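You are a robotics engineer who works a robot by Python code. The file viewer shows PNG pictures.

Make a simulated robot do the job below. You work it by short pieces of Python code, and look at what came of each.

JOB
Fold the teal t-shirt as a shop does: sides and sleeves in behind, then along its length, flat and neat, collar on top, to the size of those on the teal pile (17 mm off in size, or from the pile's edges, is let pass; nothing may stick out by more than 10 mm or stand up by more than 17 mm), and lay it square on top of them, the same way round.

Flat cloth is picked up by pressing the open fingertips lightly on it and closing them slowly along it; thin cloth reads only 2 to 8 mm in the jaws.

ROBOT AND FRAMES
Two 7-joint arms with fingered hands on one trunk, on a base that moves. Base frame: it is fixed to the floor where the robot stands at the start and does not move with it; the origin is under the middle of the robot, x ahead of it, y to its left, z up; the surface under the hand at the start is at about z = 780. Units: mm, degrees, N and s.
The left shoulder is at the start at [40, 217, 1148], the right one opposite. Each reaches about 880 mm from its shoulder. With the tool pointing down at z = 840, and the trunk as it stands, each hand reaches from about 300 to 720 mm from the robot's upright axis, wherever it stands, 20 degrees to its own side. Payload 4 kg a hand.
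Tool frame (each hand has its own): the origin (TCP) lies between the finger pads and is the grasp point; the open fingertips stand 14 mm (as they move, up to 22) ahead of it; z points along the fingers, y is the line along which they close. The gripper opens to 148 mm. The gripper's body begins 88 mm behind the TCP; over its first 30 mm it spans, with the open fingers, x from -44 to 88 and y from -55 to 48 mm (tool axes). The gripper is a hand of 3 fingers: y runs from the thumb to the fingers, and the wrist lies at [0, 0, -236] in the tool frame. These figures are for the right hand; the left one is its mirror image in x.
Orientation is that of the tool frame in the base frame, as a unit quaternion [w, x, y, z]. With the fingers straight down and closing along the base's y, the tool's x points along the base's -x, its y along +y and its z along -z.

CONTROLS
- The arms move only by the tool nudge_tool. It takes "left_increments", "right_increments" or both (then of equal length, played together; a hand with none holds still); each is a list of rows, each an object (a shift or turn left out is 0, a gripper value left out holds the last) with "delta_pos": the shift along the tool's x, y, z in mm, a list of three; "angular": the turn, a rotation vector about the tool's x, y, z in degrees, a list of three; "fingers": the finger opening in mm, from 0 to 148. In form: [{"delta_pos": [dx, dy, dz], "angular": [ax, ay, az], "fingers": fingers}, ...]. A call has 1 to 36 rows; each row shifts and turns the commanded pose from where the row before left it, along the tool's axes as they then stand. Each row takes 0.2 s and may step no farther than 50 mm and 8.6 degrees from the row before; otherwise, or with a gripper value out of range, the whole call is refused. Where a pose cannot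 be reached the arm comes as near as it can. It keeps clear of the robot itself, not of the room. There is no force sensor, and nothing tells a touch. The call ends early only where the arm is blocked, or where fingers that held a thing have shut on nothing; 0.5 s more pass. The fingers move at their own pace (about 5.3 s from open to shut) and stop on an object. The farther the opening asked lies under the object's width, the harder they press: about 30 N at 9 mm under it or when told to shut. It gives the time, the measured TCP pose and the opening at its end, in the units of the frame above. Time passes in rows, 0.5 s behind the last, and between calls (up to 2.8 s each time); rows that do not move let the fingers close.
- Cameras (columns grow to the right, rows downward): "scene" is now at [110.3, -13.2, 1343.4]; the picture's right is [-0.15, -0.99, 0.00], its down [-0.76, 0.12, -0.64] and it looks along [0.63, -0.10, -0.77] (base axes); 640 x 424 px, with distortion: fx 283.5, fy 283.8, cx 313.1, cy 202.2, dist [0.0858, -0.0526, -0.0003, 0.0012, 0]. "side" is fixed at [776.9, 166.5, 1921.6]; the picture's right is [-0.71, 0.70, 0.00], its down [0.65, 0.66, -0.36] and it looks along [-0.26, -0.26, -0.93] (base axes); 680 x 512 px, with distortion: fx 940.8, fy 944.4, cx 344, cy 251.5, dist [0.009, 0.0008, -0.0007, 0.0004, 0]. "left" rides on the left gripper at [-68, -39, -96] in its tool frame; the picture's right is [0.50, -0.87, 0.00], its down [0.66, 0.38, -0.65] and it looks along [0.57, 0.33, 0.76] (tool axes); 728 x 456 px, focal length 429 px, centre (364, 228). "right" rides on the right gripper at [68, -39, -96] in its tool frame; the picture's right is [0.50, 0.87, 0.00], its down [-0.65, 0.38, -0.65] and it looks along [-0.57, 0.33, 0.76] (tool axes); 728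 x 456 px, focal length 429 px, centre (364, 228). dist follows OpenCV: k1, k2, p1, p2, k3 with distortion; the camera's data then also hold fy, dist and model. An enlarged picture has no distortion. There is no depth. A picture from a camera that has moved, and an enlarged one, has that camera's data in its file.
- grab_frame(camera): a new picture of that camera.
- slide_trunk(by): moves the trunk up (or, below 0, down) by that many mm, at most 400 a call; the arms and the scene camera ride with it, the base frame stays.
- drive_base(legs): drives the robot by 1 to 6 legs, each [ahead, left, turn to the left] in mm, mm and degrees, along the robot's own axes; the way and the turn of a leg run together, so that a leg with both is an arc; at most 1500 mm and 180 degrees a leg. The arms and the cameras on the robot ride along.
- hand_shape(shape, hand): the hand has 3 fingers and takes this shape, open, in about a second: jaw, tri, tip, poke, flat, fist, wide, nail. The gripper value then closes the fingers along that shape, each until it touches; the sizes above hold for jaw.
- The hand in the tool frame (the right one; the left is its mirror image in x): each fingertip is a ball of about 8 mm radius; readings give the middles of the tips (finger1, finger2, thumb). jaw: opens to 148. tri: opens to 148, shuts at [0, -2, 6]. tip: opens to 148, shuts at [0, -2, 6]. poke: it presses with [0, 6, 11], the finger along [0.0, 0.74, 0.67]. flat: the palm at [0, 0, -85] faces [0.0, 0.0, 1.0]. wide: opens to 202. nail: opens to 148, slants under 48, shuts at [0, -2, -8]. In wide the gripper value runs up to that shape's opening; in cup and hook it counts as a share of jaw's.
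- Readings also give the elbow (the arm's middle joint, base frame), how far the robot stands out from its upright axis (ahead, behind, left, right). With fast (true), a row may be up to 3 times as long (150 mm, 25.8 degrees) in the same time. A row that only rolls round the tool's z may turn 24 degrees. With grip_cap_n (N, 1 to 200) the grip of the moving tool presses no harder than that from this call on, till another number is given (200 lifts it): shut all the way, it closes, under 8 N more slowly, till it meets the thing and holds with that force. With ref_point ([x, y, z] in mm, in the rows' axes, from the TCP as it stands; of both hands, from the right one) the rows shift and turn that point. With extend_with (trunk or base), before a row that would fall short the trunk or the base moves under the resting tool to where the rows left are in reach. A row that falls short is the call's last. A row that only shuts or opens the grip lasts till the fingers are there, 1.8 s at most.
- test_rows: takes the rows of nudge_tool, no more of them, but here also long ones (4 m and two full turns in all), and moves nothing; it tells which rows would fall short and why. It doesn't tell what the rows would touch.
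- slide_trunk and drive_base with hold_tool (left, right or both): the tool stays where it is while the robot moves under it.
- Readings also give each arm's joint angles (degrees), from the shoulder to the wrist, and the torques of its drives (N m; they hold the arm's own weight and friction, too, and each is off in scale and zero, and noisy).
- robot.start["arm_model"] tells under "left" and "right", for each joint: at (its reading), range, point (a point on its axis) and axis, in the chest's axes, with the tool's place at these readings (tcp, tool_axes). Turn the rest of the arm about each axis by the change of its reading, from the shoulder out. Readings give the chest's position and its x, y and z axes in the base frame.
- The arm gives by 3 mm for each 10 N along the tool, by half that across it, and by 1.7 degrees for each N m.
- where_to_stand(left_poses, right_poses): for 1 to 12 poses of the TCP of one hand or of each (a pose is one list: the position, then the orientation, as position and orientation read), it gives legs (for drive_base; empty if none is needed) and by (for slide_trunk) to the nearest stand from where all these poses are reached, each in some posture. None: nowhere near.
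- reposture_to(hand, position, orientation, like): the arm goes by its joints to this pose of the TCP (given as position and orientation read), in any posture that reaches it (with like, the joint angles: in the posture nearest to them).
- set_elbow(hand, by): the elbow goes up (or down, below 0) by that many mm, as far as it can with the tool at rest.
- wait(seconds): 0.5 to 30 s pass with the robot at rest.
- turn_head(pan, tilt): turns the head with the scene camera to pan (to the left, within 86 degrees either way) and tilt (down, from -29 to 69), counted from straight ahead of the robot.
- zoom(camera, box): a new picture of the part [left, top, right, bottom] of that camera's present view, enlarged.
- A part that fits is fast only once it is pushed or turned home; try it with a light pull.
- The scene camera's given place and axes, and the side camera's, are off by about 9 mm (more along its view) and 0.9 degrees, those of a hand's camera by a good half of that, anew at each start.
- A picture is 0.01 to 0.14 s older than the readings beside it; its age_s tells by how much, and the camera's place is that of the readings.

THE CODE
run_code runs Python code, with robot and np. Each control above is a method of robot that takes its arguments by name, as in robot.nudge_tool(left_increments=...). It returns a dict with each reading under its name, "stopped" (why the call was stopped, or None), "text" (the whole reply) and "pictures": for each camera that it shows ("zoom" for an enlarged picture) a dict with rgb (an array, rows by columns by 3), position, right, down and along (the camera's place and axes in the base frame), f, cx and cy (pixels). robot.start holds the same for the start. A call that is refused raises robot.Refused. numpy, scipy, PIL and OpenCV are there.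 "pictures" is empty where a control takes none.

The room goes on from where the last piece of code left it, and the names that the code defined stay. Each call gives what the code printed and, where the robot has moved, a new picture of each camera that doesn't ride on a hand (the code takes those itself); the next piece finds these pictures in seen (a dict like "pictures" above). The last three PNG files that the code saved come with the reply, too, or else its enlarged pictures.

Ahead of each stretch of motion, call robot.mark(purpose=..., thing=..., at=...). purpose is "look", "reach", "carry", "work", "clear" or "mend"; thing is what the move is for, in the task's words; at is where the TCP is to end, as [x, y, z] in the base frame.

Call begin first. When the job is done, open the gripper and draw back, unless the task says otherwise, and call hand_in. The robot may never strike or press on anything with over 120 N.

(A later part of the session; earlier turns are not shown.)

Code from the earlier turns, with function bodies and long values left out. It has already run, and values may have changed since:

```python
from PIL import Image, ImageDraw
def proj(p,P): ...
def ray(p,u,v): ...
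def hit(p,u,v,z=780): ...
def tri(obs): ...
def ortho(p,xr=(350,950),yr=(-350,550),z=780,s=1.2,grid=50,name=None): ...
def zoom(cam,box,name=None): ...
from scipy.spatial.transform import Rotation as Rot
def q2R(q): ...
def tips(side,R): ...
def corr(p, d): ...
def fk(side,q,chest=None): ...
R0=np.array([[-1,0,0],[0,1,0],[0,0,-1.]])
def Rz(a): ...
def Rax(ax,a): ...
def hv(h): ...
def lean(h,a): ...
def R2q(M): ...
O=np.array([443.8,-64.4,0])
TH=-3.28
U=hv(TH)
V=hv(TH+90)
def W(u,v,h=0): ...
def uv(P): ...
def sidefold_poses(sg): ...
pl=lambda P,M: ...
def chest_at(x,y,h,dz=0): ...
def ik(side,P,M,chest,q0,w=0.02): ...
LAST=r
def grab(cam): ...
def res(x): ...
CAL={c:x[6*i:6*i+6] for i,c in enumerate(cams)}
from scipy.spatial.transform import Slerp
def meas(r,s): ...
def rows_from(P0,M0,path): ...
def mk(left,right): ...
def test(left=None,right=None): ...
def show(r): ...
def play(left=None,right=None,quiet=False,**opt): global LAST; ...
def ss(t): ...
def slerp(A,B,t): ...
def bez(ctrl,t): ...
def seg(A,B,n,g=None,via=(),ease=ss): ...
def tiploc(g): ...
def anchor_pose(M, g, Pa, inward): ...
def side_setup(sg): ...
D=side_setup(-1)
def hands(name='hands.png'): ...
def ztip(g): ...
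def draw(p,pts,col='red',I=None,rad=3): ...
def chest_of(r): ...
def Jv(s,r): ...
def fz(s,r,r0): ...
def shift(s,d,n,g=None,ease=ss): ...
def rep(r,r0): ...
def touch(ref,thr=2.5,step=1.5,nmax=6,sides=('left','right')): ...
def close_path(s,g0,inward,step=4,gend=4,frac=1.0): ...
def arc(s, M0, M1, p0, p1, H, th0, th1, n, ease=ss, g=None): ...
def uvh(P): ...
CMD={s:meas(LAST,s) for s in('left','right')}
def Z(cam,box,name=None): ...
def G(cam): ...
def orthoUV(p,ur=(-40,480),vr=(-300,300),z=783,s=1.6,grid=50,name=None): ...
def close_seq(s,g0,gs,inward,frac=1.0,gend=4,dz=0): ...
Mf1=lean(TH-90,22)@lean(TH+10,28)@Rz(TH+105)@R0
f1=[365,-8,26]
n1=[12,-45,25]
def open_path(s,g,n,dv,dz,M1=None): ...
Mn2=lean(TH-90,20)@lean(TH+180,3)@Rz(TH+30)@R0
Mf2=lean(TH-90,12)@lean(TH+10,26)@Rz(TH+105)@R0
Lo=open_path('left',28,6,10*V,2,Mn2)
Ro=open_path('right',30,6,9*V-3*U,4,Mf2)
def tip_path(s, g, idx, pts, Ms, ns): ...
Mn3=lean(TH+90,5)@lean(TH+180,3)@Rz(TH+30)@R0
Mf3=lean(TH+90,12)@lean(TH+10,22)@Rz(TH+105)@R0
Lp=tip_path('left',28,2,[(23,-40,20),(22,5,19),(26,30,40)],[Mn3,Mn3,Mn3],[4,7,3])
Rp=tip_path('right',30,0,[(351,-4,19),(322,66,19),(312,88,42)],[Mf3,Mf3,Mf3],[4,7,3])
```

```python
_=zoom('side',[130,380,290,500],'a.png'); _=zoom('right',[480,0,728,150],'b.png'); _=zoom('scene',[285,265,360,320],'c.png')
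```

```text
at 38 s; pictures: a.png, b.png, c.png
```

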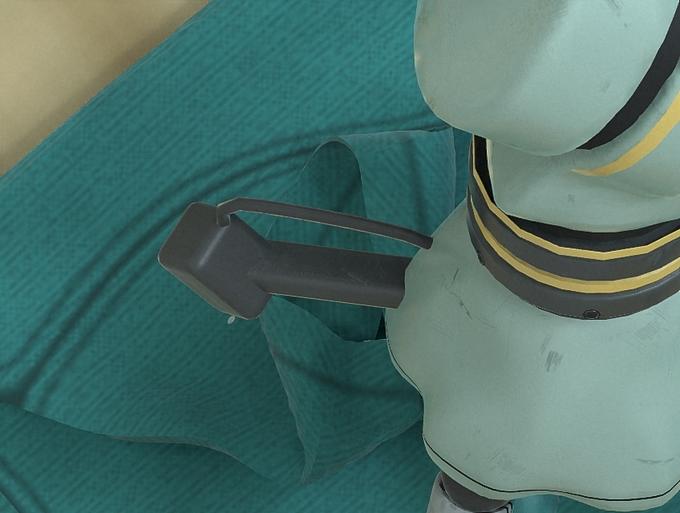

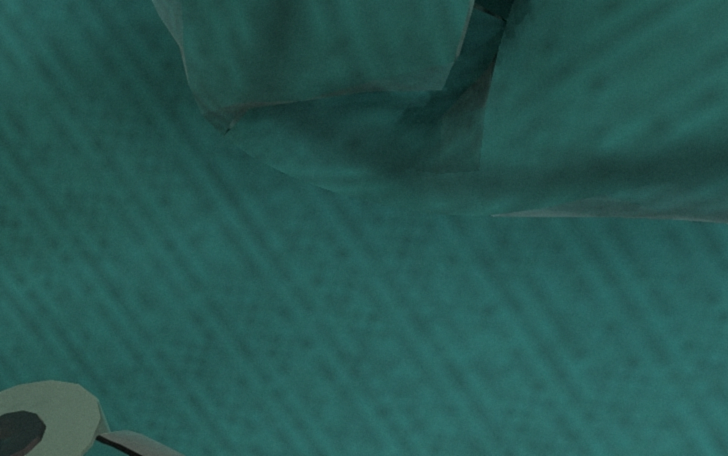

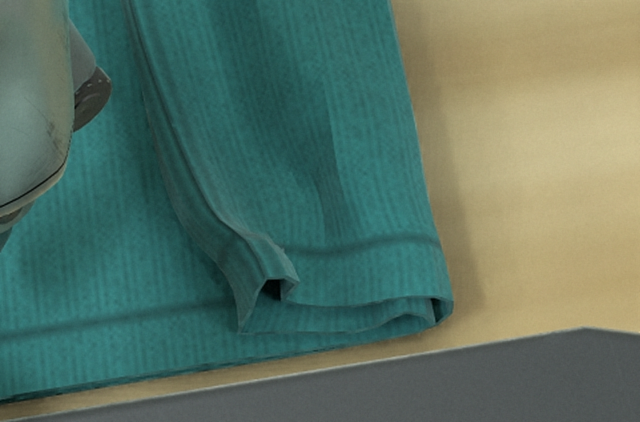

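```python
zc_=Z('scene',[285,265,360,320])
def hitU(p,a,b,u0):
    d=ray(p,a,b); t=(u0-(p['position']-O)@U)/(d@U); return uvh(p['position']+t*d)
for k,(a_,b_) in dict(base=(240,333),topL=(262,281),topR=(298,281),knee=(283,298),mid=(360,303),foldtop=(440,298),foldout=(453,310),foldbot=(440,324),inner=(330,332),hem=(200,368),hemL=(0,403)).items(): print(k,hitU(zc_,a_,b_,0).round(1),uv(hit(zc_,a_,b_,782)).round(0))
```

```text
base [ -0.  -35.5  25.2] [  8. -36.]
topL [ -0.  -41.1  55.7] [ 20. -44.]
topR [  0.  -49.3  52.3] [ 19. -53.]
knee [  0.  -45.8  43.3] [ 15. -48.]
mid [ -0.  -64.2  32.3] [ 11. -67.]
foldtop [ -0.  -83.6  27.3] [  9. -87.]
foldout [  0.  -87.3  17.9] [  6. -89.]
foldbot [  0.  -84.6   9.7] [  3. -86.]
inner [  0.  -57.2  16.3] [  5. -58.]
hem [  0.  -25.3   5.8] [  1. -25.]
hemL [ 0.  23.6  3.7] [ 1. 24.]
at 38 s; pictures: 105_zoom.png
```

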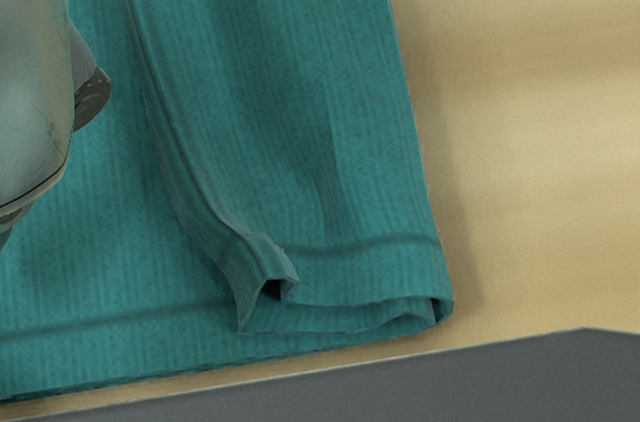

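```python
def spline(s,wps,ns,gs=None):
    # smooth path through waypoints [(P,M)], ns rows for each stretch
    from scipy.interpolate import PchipInterpolator
    K=[CMD[s]]+list(wps); t=np.r_[0,np.cumsum(ns)]
    f=PchipInterpolator(np.r_[-1,t,t[-1]+1],np.array([K[0][0]]+[k[0] for k in K]+[K[-1][0]]))
    sl=Slerp(t,Rot.from_matrix([k[1] for k in K])); out=[]
    for i in range(1,t[-1]+1):
        j=np.searchsorted(t,i)-1
        out.append((f(i),sl(i).as_matrix(),None if gs is None else (gs[j] if hasattr(gs,'__len__') else gs)))
    return out
Mn=Rz(TH+30)@R0
Lp=spline('left',[(W(24,-25,58),Mn),(W(27,-77,42),Mn),(W(27,-72,29),Mn),(W(27,-36,17.5),Mn),(W(27,-35,16.5),Mn),(W(30,-22,55),Mn)],[4,3,2,5,2,3],12)
Ml=lean(TH+0,18)@Rz(TH+100)@R0
Rp=spline('right',[(W(325,-45,90),Ml)],[10],40); Rp+= [Rp[-1]]*(len(Lp)-len(Rp))
test(Lp,Rp)
robot.mark(purpose='mend',thing='press the curled hem corner flat',at=[float(t) for t in W(27,-35,16.5)])
r=play(Lp,Rp)
HL,HR=hands()
_=zoom('side',[130,380,290,500],'a.png'); _=zoom('left',[330,0,640,200],'c.png')
```

```text
left_increments 19 max step 24.6 1.5
right_increments 19 max step 23.2 1.5
every row is in reach
left fingertips at the last pose, as now bent (base frame): [[484.0, -71.0, 829.0], [450.0, -88.0, 829.0], [482.0, -109.0, 829.0]]
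right fingertips at the last pose, as now bent (base frame): [[758.0, -151.0, 862.0], [755.0, -111.0, 860.0], [789.0, -127.0, 871.0]]
left [471.9 -89.8 834.8] err [-0.6 -1.7 -0.2] [0.1 0.  0.1] gap 11.8 tipz [np.float64(828.7), np.float64(828.5), np.float64(829.1)] tq [14.57, -1.47, 7.48, -0.2, -0.04, -0.01, 0.13]
right [ 765.8 -129.7  869.8] err [ 0.1 -1.8 -0.2] [-0.1 -0.1 -0.2] gap 40.0 tipz [np.float64(861.7), np.float64(858.6), np.float64(871.8)] tq [17.89, -0.83, 6.91, -0.51, -0.15, -0.3, -0.08]
t 43.0 stopped None
at 43 s; pictures: scene, side, hands.png, a.png, c.png
```

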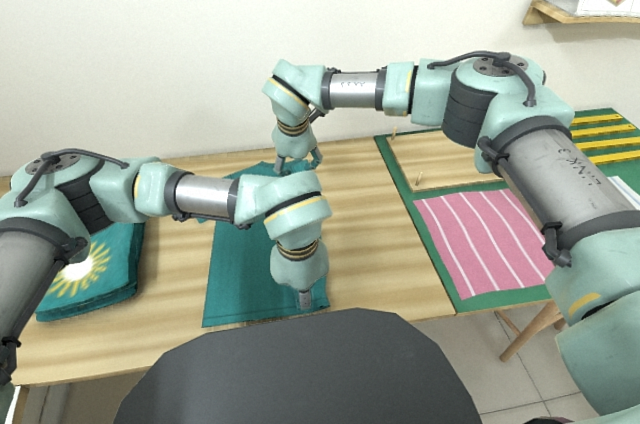

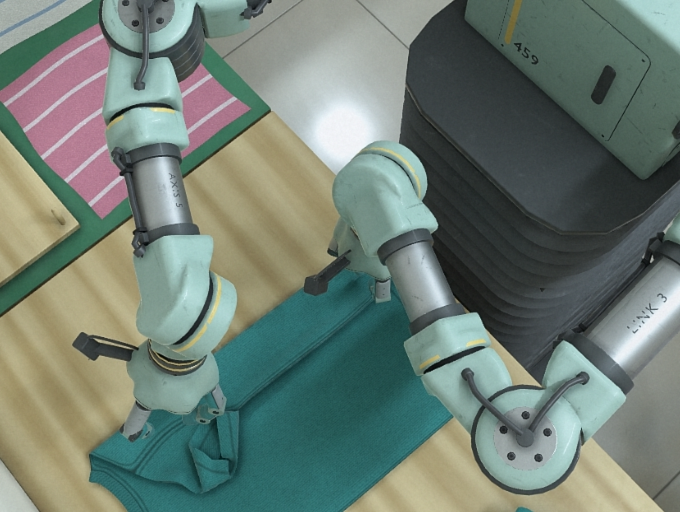

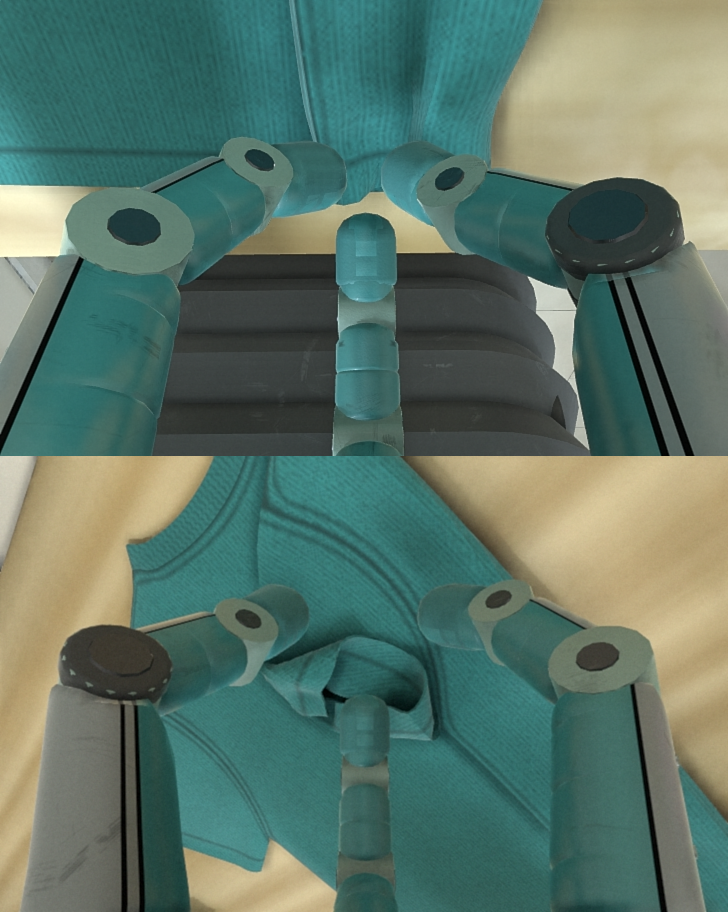

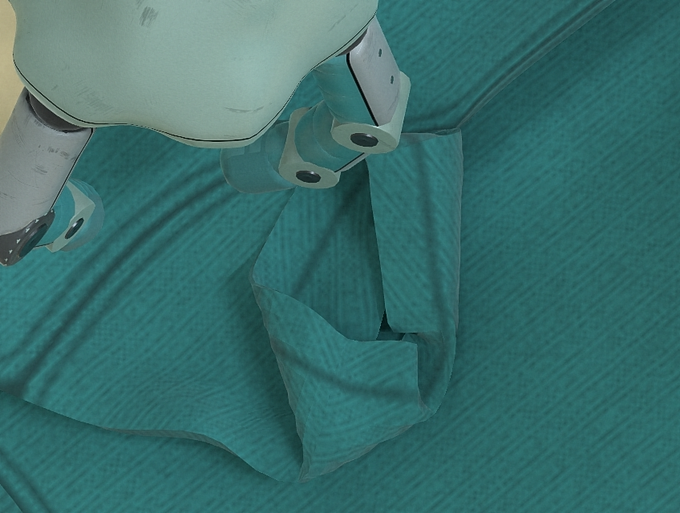

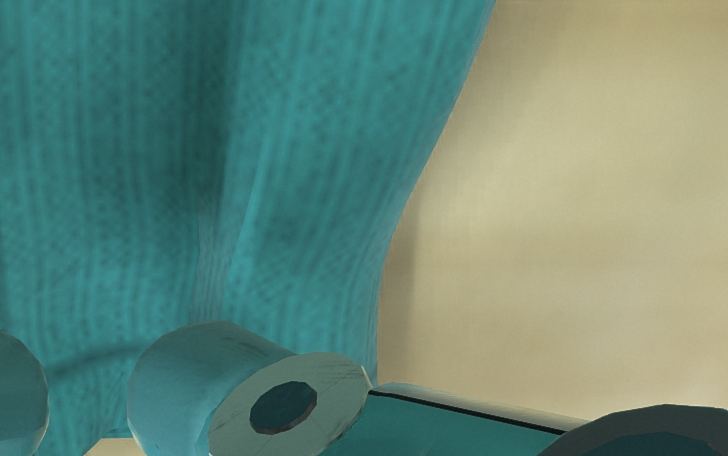

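```python
a=orthoUV(G('side'),ur=(-30,470),vr=(-130,200),s=1.8); b=orthoUV(G('scene'),ur=(-30,470),vr=(-130,200),s=1.8)
Image.fromarray(np.hstack([np.array(a),np.array(b)])).save('a.png')
orthoUV(corr(HL,CAL['left']),ur=(-30,130),vr=(-120,120),s=3,grid=20,name='b.png')
zr=Z('right',[240,140,470,320],'c.png'); zsd=Z('side',[130,380,290,500])
```

```text
at 43 s; pictures: a.png, b.png, c.png
```

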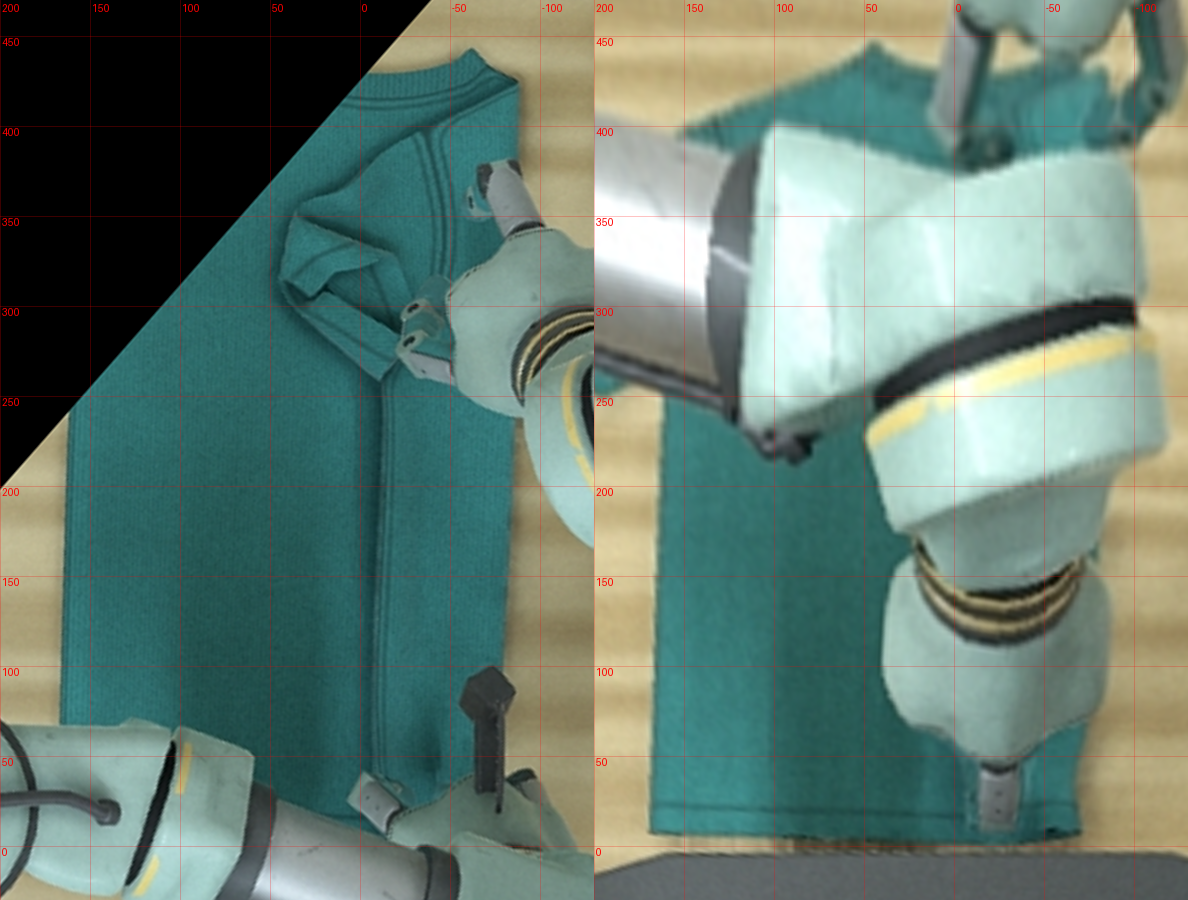

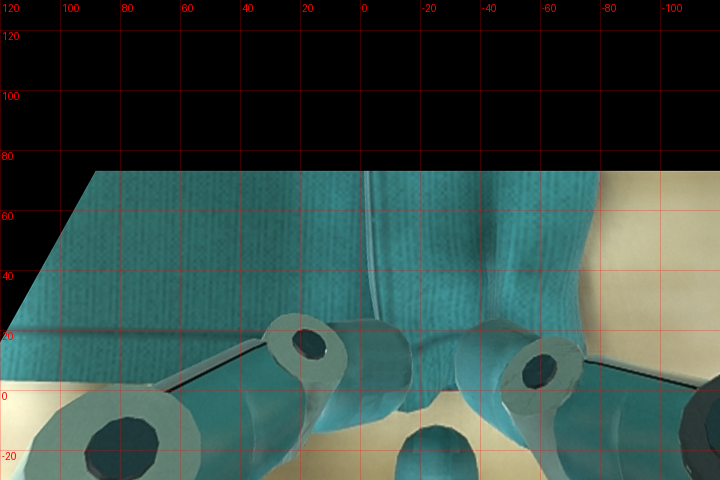

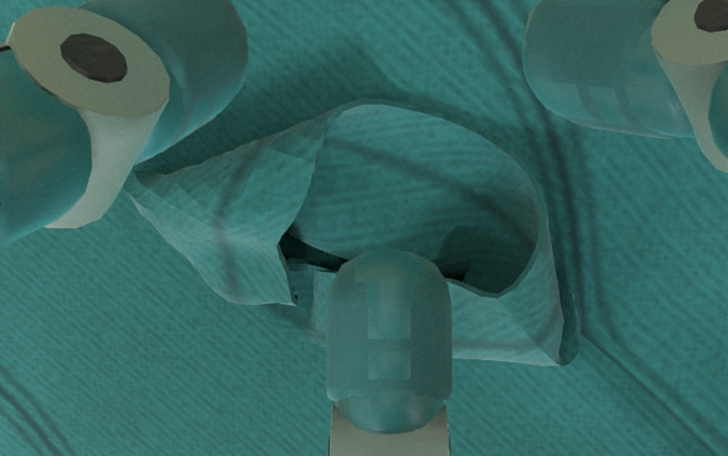

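```python
for k,(a_,b_) in dict(corner=((255,283),(328,112)),apex=((303,480),(135,175)),pit=((462,130),(565,362)),t1=((417,345),(293,303)),t2=((352,341),(280,240)),rim=((370,160),(500,295))).items():
    X,e=tri([(zsd,*a_),(zr,*b_)]); print(k,uvh(X).round(0),np.round(e,1))
orthoUV(zsd,ur=(240,420),vr=(-90,90),z=795,s=4,grid=20,name='a.png')
orthoUV(zr,ur=(240,420),vr=(-90,90),z=795,s=4,grid=20,name='b.png')
```

```text
corner [329. -12.  16.] [0.5 0.5]
apex [351.  37.   6.] [1.4 1.4]
pit [259.  -7.  16.] [0.9 0.9]
t1 [306.  30.  12.] [0.3 0.3]
t2 [318.  18.  15.] [0. 0.]
rim [284. -15.  29.] [0.2 0.2]
at 43 s; pictures: a.png, b.png
```

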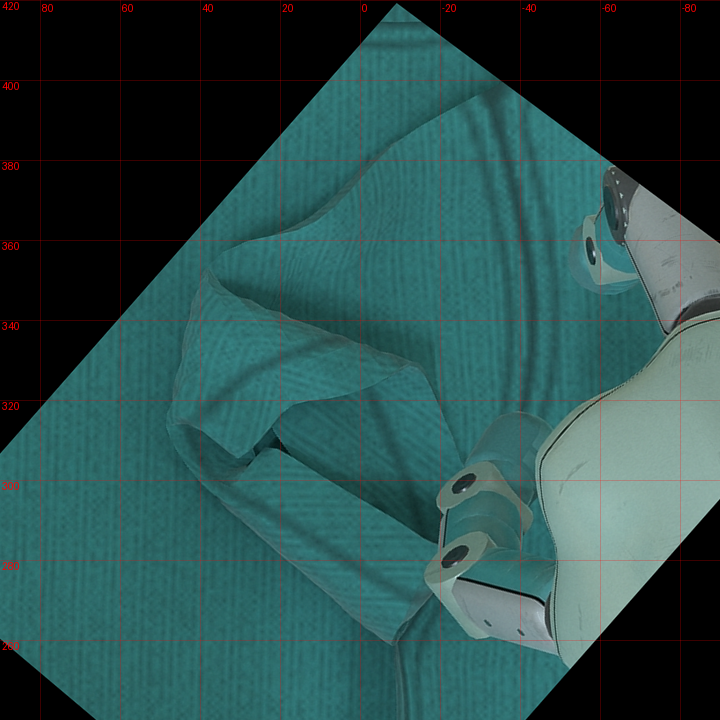

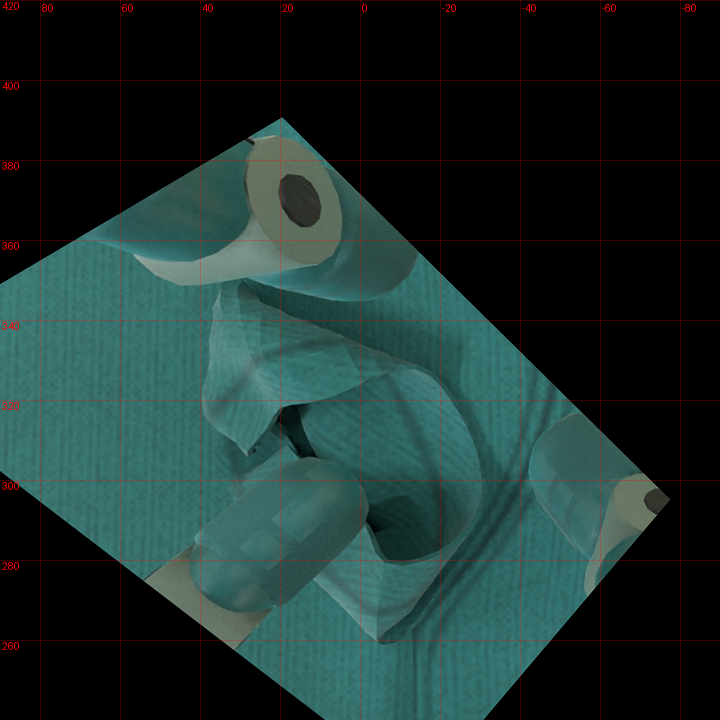

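```python
Ms=lean(TH+108,16)@lean(TH+18,3)@Rz(TH+78)@R0; g=34
T=tiploc(g)@Ms.T; low=np.argsort(T[:,2])[:2]; mid=T[low].mean(0)
def at_mid(u,v,h): return (W(u,v,h)-mid,Ms)
Rp=spline('right',[at_mid(314,-43,45),at_mid(313,-40,17),at_mid(296,12,16.5),at_mid(279,62,16),at_mid(276,72,45)],[5,4,7,7,3],g)
for k in(8,15,22): P,M,_=Rp[k]; print([uvh(P+M@t).round(0) for t in tiploc(g)])
t=test(None,Rp)
```

```text
[array([292., -46.,  16.]), array([302.,  -6.,  27.]), array([334., -34.,  18.])]
[array([275.,   6.,  15.]), array([285.,  46.,  27.]), array([317.,  18.,  18.])]
[array([258.,  56.,  15.]), array([268.,  96.,  26.]), array([300.,  68.,  17.])]
right_increments 26 max step 14.5 7.1
every row is in reach
right fingertips at the last pose, as now bent (base frame): [[700.0, -16.0, 822.0], [713.0, 28.0, 835.0], [747.0, -5.0, 825.0]]
at 43 s; pictures: scene, side
```

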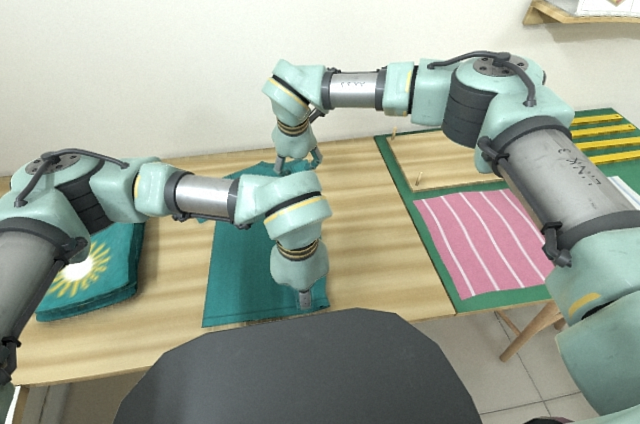

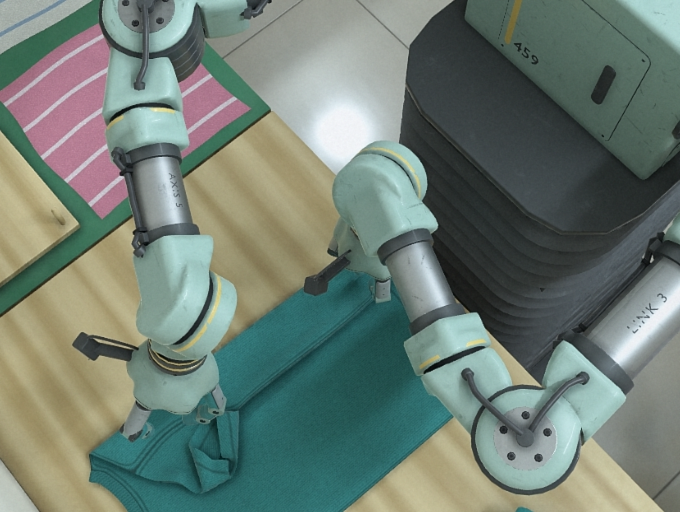

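```python
Lp=seg(CMD['left'],(W(170,200,110),Rz(TH+80)@R0),16,56,via=[W(50,120,110)])
test(Lp,Rp[:16])
robot.mark(purpose='mend',thing='sweep the turned-back right cuff out flat',at=[float(t) for t in Rp[22][0]])
r=play(Lp,Rp[:16]); Rrest=Rp[16:]
HL,HR=hands()
_=zoom('scene',[220,140,350,240],'a.png')
```

```text
left_increments 16 max step 25.1 4.7
right_increments 16 max step 10.7 7.1
every row is in reach
left fingertips at the last pose, as now bent (base frame): [[620.0, 138.0, 884.0], [614.0, 114.0, 884.0], [638.0, 122.0, 885.0]]
right fingertips at the last pose, as now bent (base frame): [[717.0, -77.0, 794.0], [730.0, -33.0, 807.0], [764.0, -66.0, 797.0]]
left [624.1 125.5 890.3] err [-0.9 -0.   0.3] [ 0.2  0.1 -0.1] gap 54.8 tipz [np.float64(884.0), np.float64(884.5), np.float64(884.7)] tq [15.6, 0.1, 8.05, -0.46, -0.08, -0.03, 0.1]
right [736.9 -59.5 804.4] err [-0.2 -0.3 -0.7] [-0.2 -0.  -0.1] gap 34.8 tipz [np.float64(793.7), np.float64(805.5), np.float64(797.1)] tq [19.15, -0.34, 6.03, 1.03, 0.34, -0.04, -0.08]
t 47.1 stopped None
at 47 s; pictures: scene, side, hands.png, a.png
```

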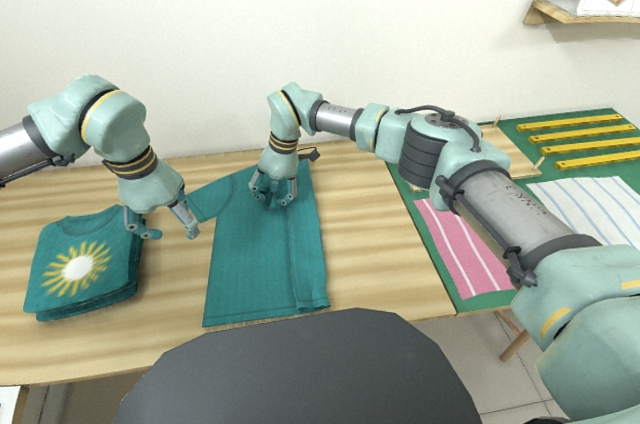

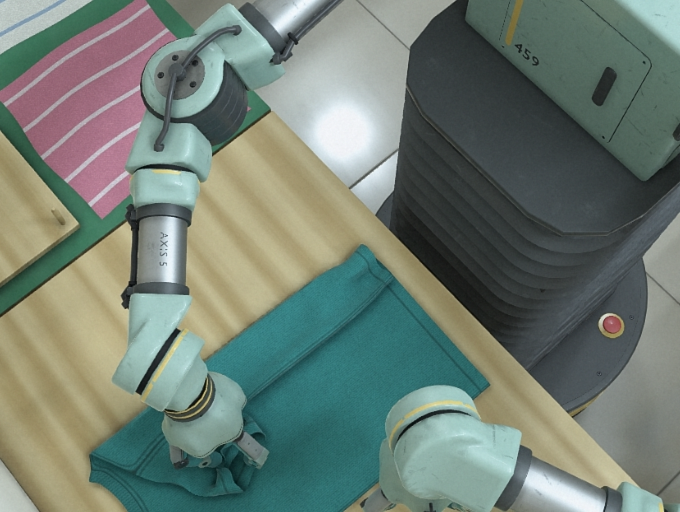

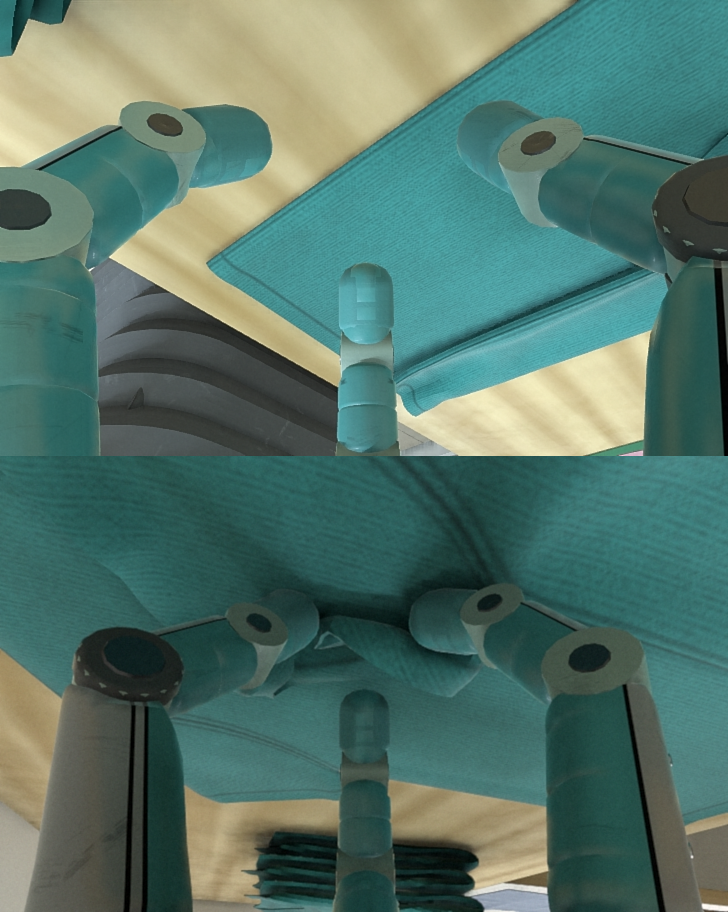

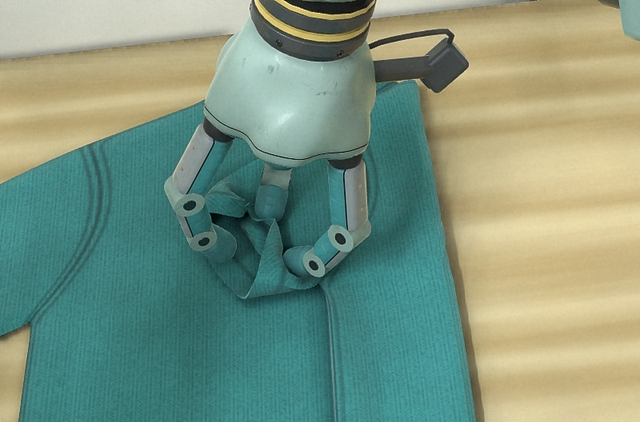

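```python
Rr=[(P+[0,0,1.5],M,g) for P,M,g in Rrest]
Rr+=[(Rr[-1][0]+np.array([0,0,1.])*h+(-U*0.6-V*0.9)*d,Ms,g) for h,d in((18,6),(32,22),(42,45),(46,62))]
r=play(None,Rr)
HL,HR=hands()
_=zoom('scene',[200,140,330,240],'a.png'); _=zoom('side',[130,380,310,512],'b.png')
```

```text
left [624.2 125.4 890.3] err [-0.8 -0.1  0.3] [ 0.2  0.1 -0.1] gap 54.8 tipz [np.float64(884.0), np.float64(884.5), np.float64(884.7)] tq [15.67, 0.59, 7.88, -0.9, -0.11, 0.0, 0.12]
right [679.7 -52.6 881.3] err [-0.5 -0.8  0.2] [-0.2 -0.  -0.1] gap 34.8 tipz [np.float64(870.6), np.float64(882.4), np.float64(874.0)] tq [18.28, -0.57, 7.08, 0.22, 0.32, -0.08, -0.09]
t 50.5 stopped None
at 51 s; pictures: scene, side, hands.png, a.png, b.png
```

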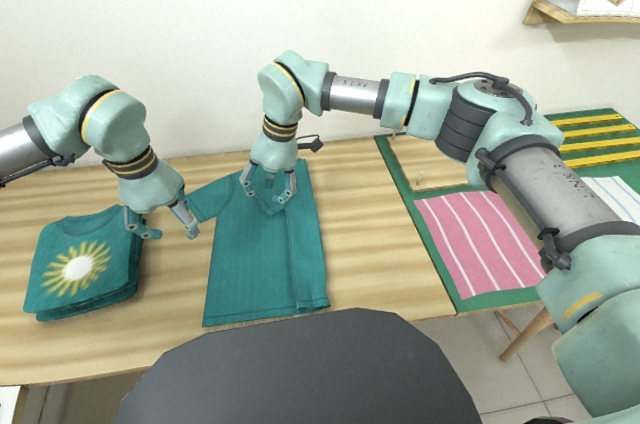

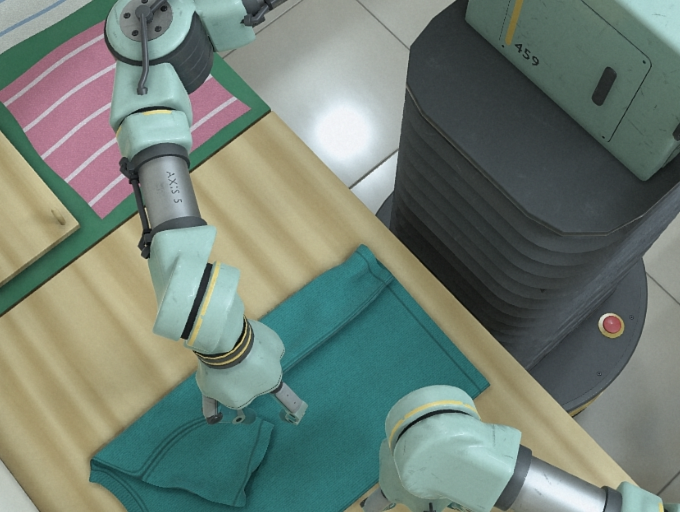

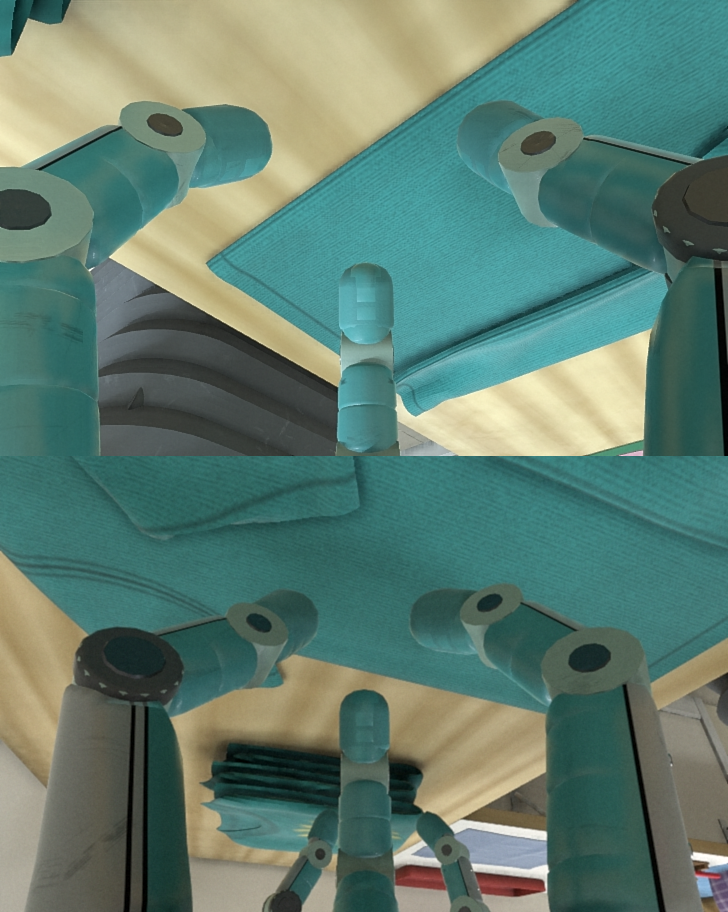

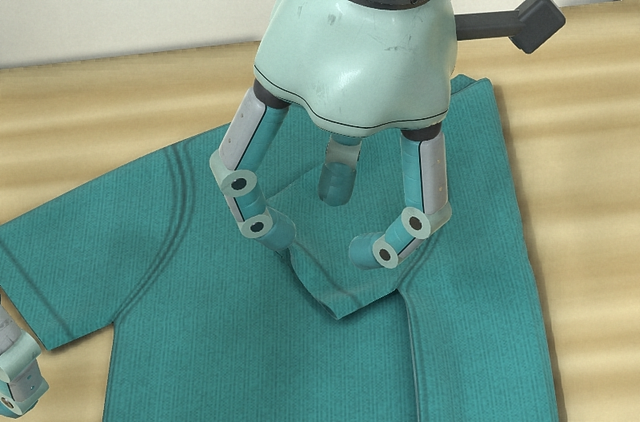

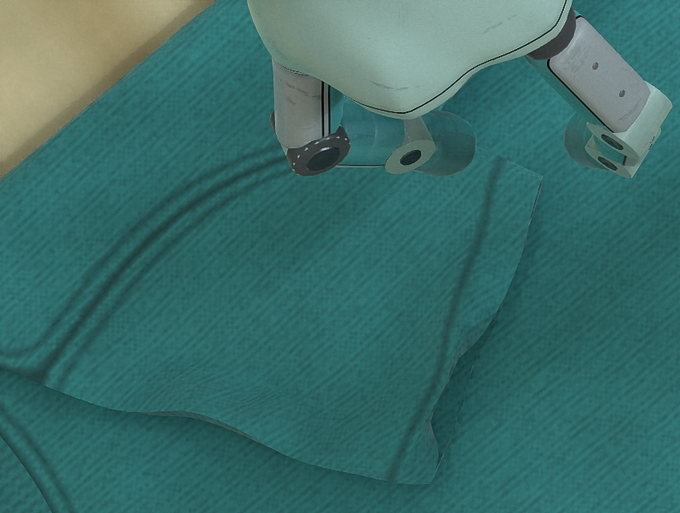

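```python
a=orthoUV(Z('side',[60,200,520,512]),ur=(-30,470),vr=(-120,290),s=1.9,grid=20,name='a.png'); b=orthoUV(Z('scene',[170,145,390,340]),ur=(-30,470),vr=(-120,290),s=1.9,grid=20,name='b.png')
_=zoom('scene',[275,265,350,320],'c.png')
```

```text
at 51 s; pictures: a.png, b.png, c.png
```

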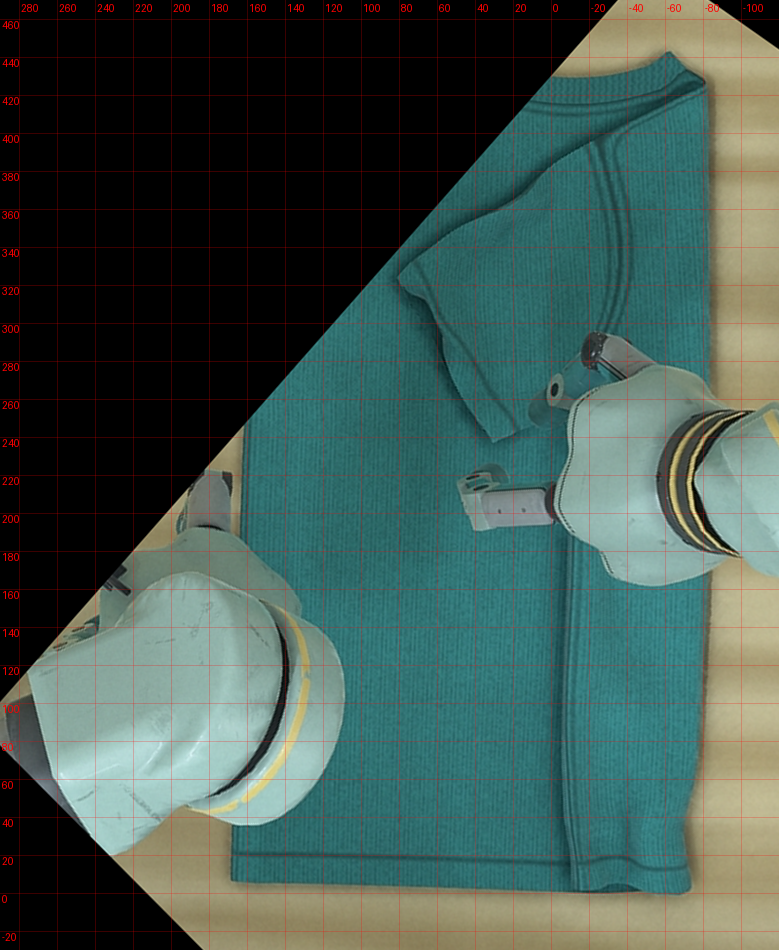

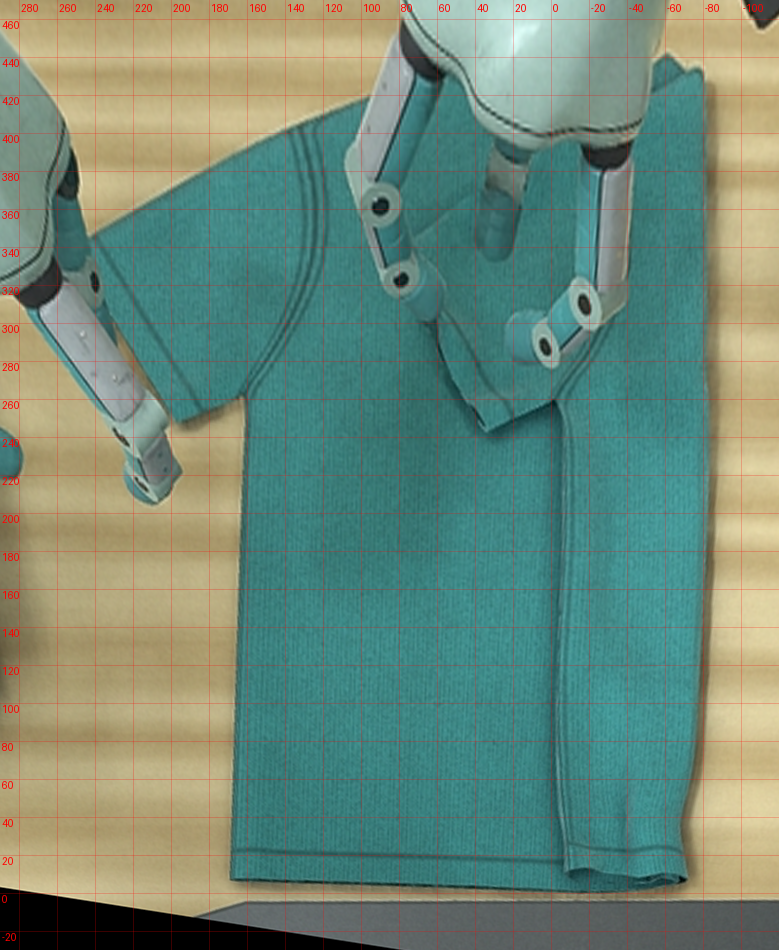

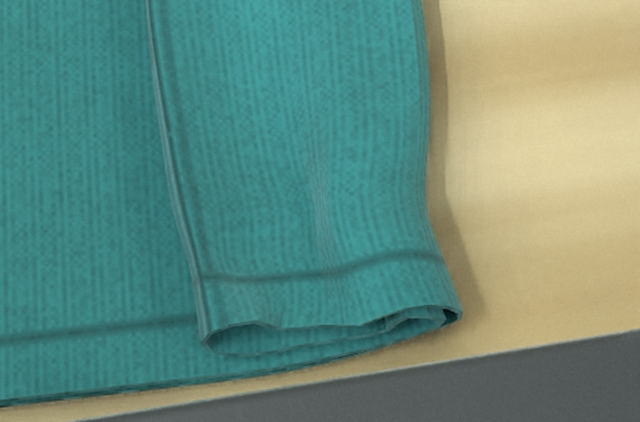

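```python
Mf0=lean(TH+29,15)@Rz(TH+119)@R0; Mf1=lean(TH+90,22)@lean(TH-10,28)@Rz(TH+75)@R0
Mn0=lean(TH+180,7)@Rz(TH+150)@R0; Mn1=lean(TH+90,35)@lean(TH+180,3)@Rz(TH+150)@R0
GF,GN=60,52
pre_f=(anchor_pose(Mf0,GF,W(365,179,22),-V),Mf0); pre_n=(anchor_pose(Mn0,GN,W(20,102.5,22),-V),Mn0)
for (P,M),g in((pre_f,GF),(pre_n,GN)): print(P.round(0),[uvh(P+M@t).round(0) for t in tiploc(g)])
Lp=seg(CMD['left'],pre_f,12,GF,via=[pre_f[0]+[0,0,70]]); Lp+=[Lp[-1]]*4
Rp=seg(CMD['right'],pre_n,16,GN,via=[W(100,30,110),pre_n[0]+[0,0,70]])
test(Lp+[(W(363,94,90),slerp(Mf0,Mf1,.5),None),(W(361,11,30),Mf1,None)],Rp+[(W(18,90,38),slerp(Mn0,Mn1,.5),None),(W(19,60,25),Mn1,None)])
test(Lp,Rp)
robot.mark(purpose='reach',thing='left sleeve and hem corner of the teal t-shirt',at=[float(t) for t in pre_f[0]])
REF=play(Lp,Rp)
def landing(name='hands.png',z=783):
    ims=[]
    for s in('left','right'):
        p=G(s); T=tips(s,LAST); print(s,[uvh(t).round(0) for t in T])
        ims.append(np.array(draw(p,[np.r_[t[:2],z] for t in T],'yellow')))
    Image.fromarray(np.vstack(ims)).save(name)
landing()
```

```text
[819. 130. 812.] [array([365., 179.,  22.]), array([333., 237.,  22.]), array([397., 234.,  37.])]
[455.  67. 809.] [array([ 20., 103.,  22.]), array([-31., 132.,  28.]), array([ 20., 161.,  22.])]
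left_increments 18 max step 135.0 26.0
right_increments 18 max step 45.1 17.6
every row is in reach
left fingertips at the last pose, as now bent (base frame): [[801.0, -38.0, 812.0], [783.0, -92.0, 787.0], [837.0, -89.0, 818.0]]
right fingertips at the last pose, as now bent (base frame): [[478.0, -21.0, 787.0], [441.0, -3.0, 800.0], [479.0, 14.0, 811.0]]
left_increments 16 max step 32.0 5.2
right_increments 16 max step 30.1 6.8
every row is in reach
left fingertips at the last pose, as now bent (base frame): [[791.0, 151.0, 802.0], [818.0, 95.0, 802.0], [851.0, 146.0, 816.0]]
right fingertips at the last pose, as now bent (base frame): [[466.0, 44.0, 801.0], [430.0, 67.0, 806.0], [468.0, 87.0, 801.0]]
left [818.9 130.4 812.4] err [-0.5 -0.   0.3] [-0.2 -0.1  0.1] gap 58.8 tipz [np.float64(801.4), np.float64(802.1), np.float64(816.3)] tq [19.73, 0.33, 6.93, -0.24, -0.28, -0.21, 0.06]
right [454.5  65.9 809. ] err [-0.6 -1.2 -0.4] [-0.2  0.  -0.2] gap 52.2 tipz [np.float64(801.1), np.float64(807.7), np.float64(800.6)] tq [13.45, -0.97, 7.04, 0.54, 0.19, -0.04, -0.01]
t 54.6 stopped None
left [array([333., 237.,  21.]), array([366., 178.,  22.]), array([397., 235.,  36.])]
right [array([ 18., 101.,  21.]), array([-31., 131.,  28.]), array([ 20., 160.,  21.])]
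at 55 s; pictures: scene, side, hands.png
```

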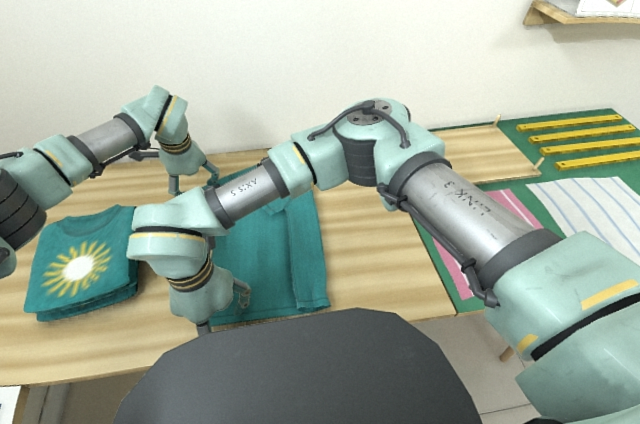

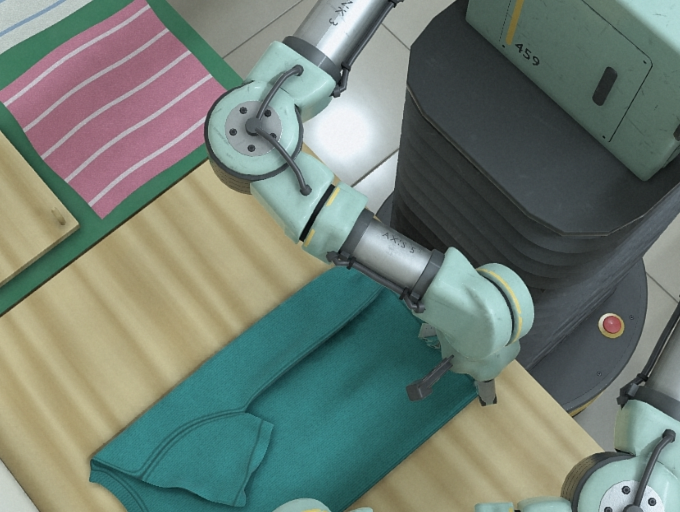

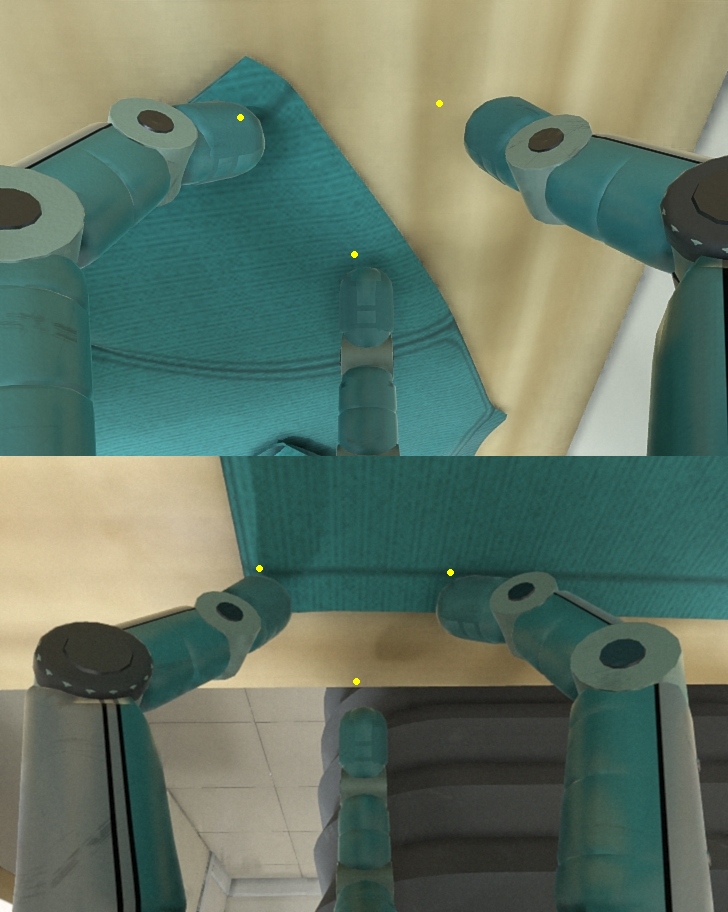

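```python
robot.mark(purpose='work',thing='pinch the left sleeve and hem corner',at=[float(t) for t in W(364,186,13)])
r=play(shift('left',4*hv(TH+29)+[0,0,-15.7],4),shift('right',-1.2*V+[0,0,-15],4),quiet=True); rep(r,REF)
gl=[57,54,51,48,45,42,39,36,33,30,27,24,21,18,15,12,8,4,0,0]
gr=[52,52,52,49,46,43,40,37,34,31,28,25,22,19,16,12,8,4,0,0]
r=play(close_seq('left',GF,gl,-V,gend=0,dz=0.7),close_seq('right',GN,gr,-V,gend=0,dz=0.5),quiet=True); rep(r,REF); print(r['left_fingertips'],r['right_fingertips'])
a=zoom('left',[230,50,500,260]); b=zoom('right',[230,60,500,270]); Image.fromarray(np.vstack([a['rgb'],b['rgb']])).save('hands.png')
```

```text
left cmdz 796.4 z 801.0 tips [790.2, 790.7, 804.8] gap 58.8 Fz 4.0 | right cmdz 794.4 z 797.7 tips [790.8, 796.3, 789.4] gap 52.9 Fz 9.7
left cmdz 793.3 z 793.8 tips [790.9, 791.1, 794.3] gap 17.0 Fz 1.3 | right cmdz 793.3 z 793.9 tips [793.4, 794.4, 790.6] gap 18.5 Fz 2.6
[[-8.3, 2.9, 2.2], [8.3, 2.0, 2.3], [0.7, -10.9, 2.4]] [[5.0, 3.6, 0.2], [-4.4, 3.1, 0.2], [0.1, -10.7, 2.6]]
at 60 s; pictures: scene, side, hands.png
```

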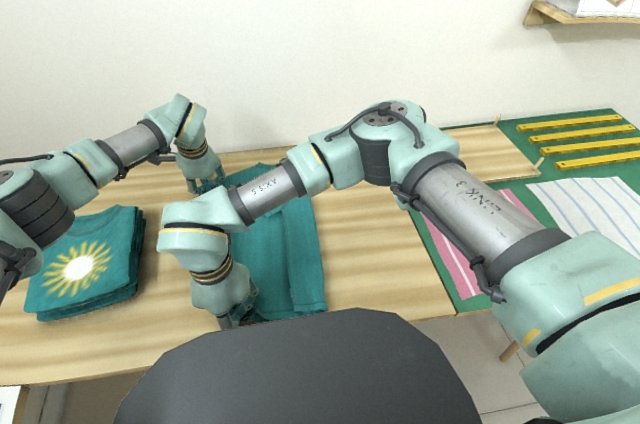

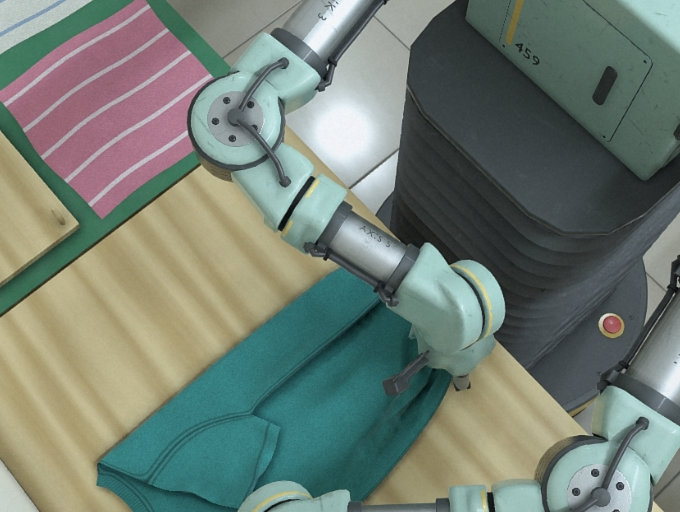

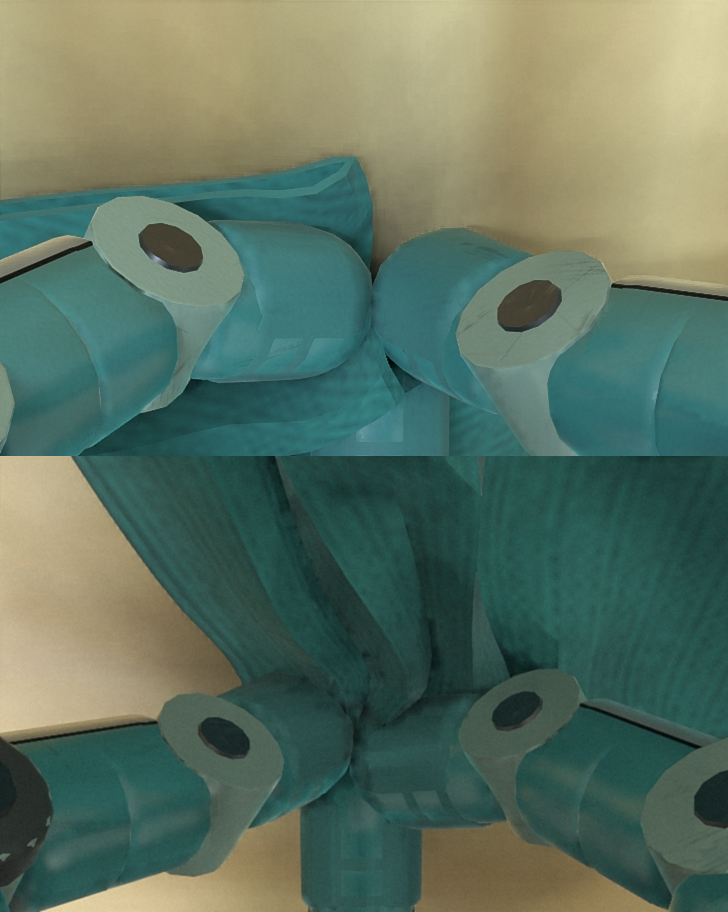

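```python
a=orthoUV(Z('side',[60,200,520,512]),ur=(-30,470),vr=(-120,200),s=1.9,grid=20); b=orthoUV(Z('scene',[170,145,390,340]),ur=(-30,470),vr=(-120,200),s=1.9,grid=20)
Image.fromarray(np.hstack([np.array(a),np.array(b)])).save('a.png')
print(uvh(CMD['left'][0]),uvh(CMD['right'][0]))
```

```text
[367.29660035 188.19418334  13.25127564] [ 16.68808454 108.22810162  13.34720514]
at 60 s; pictures: a.png
```

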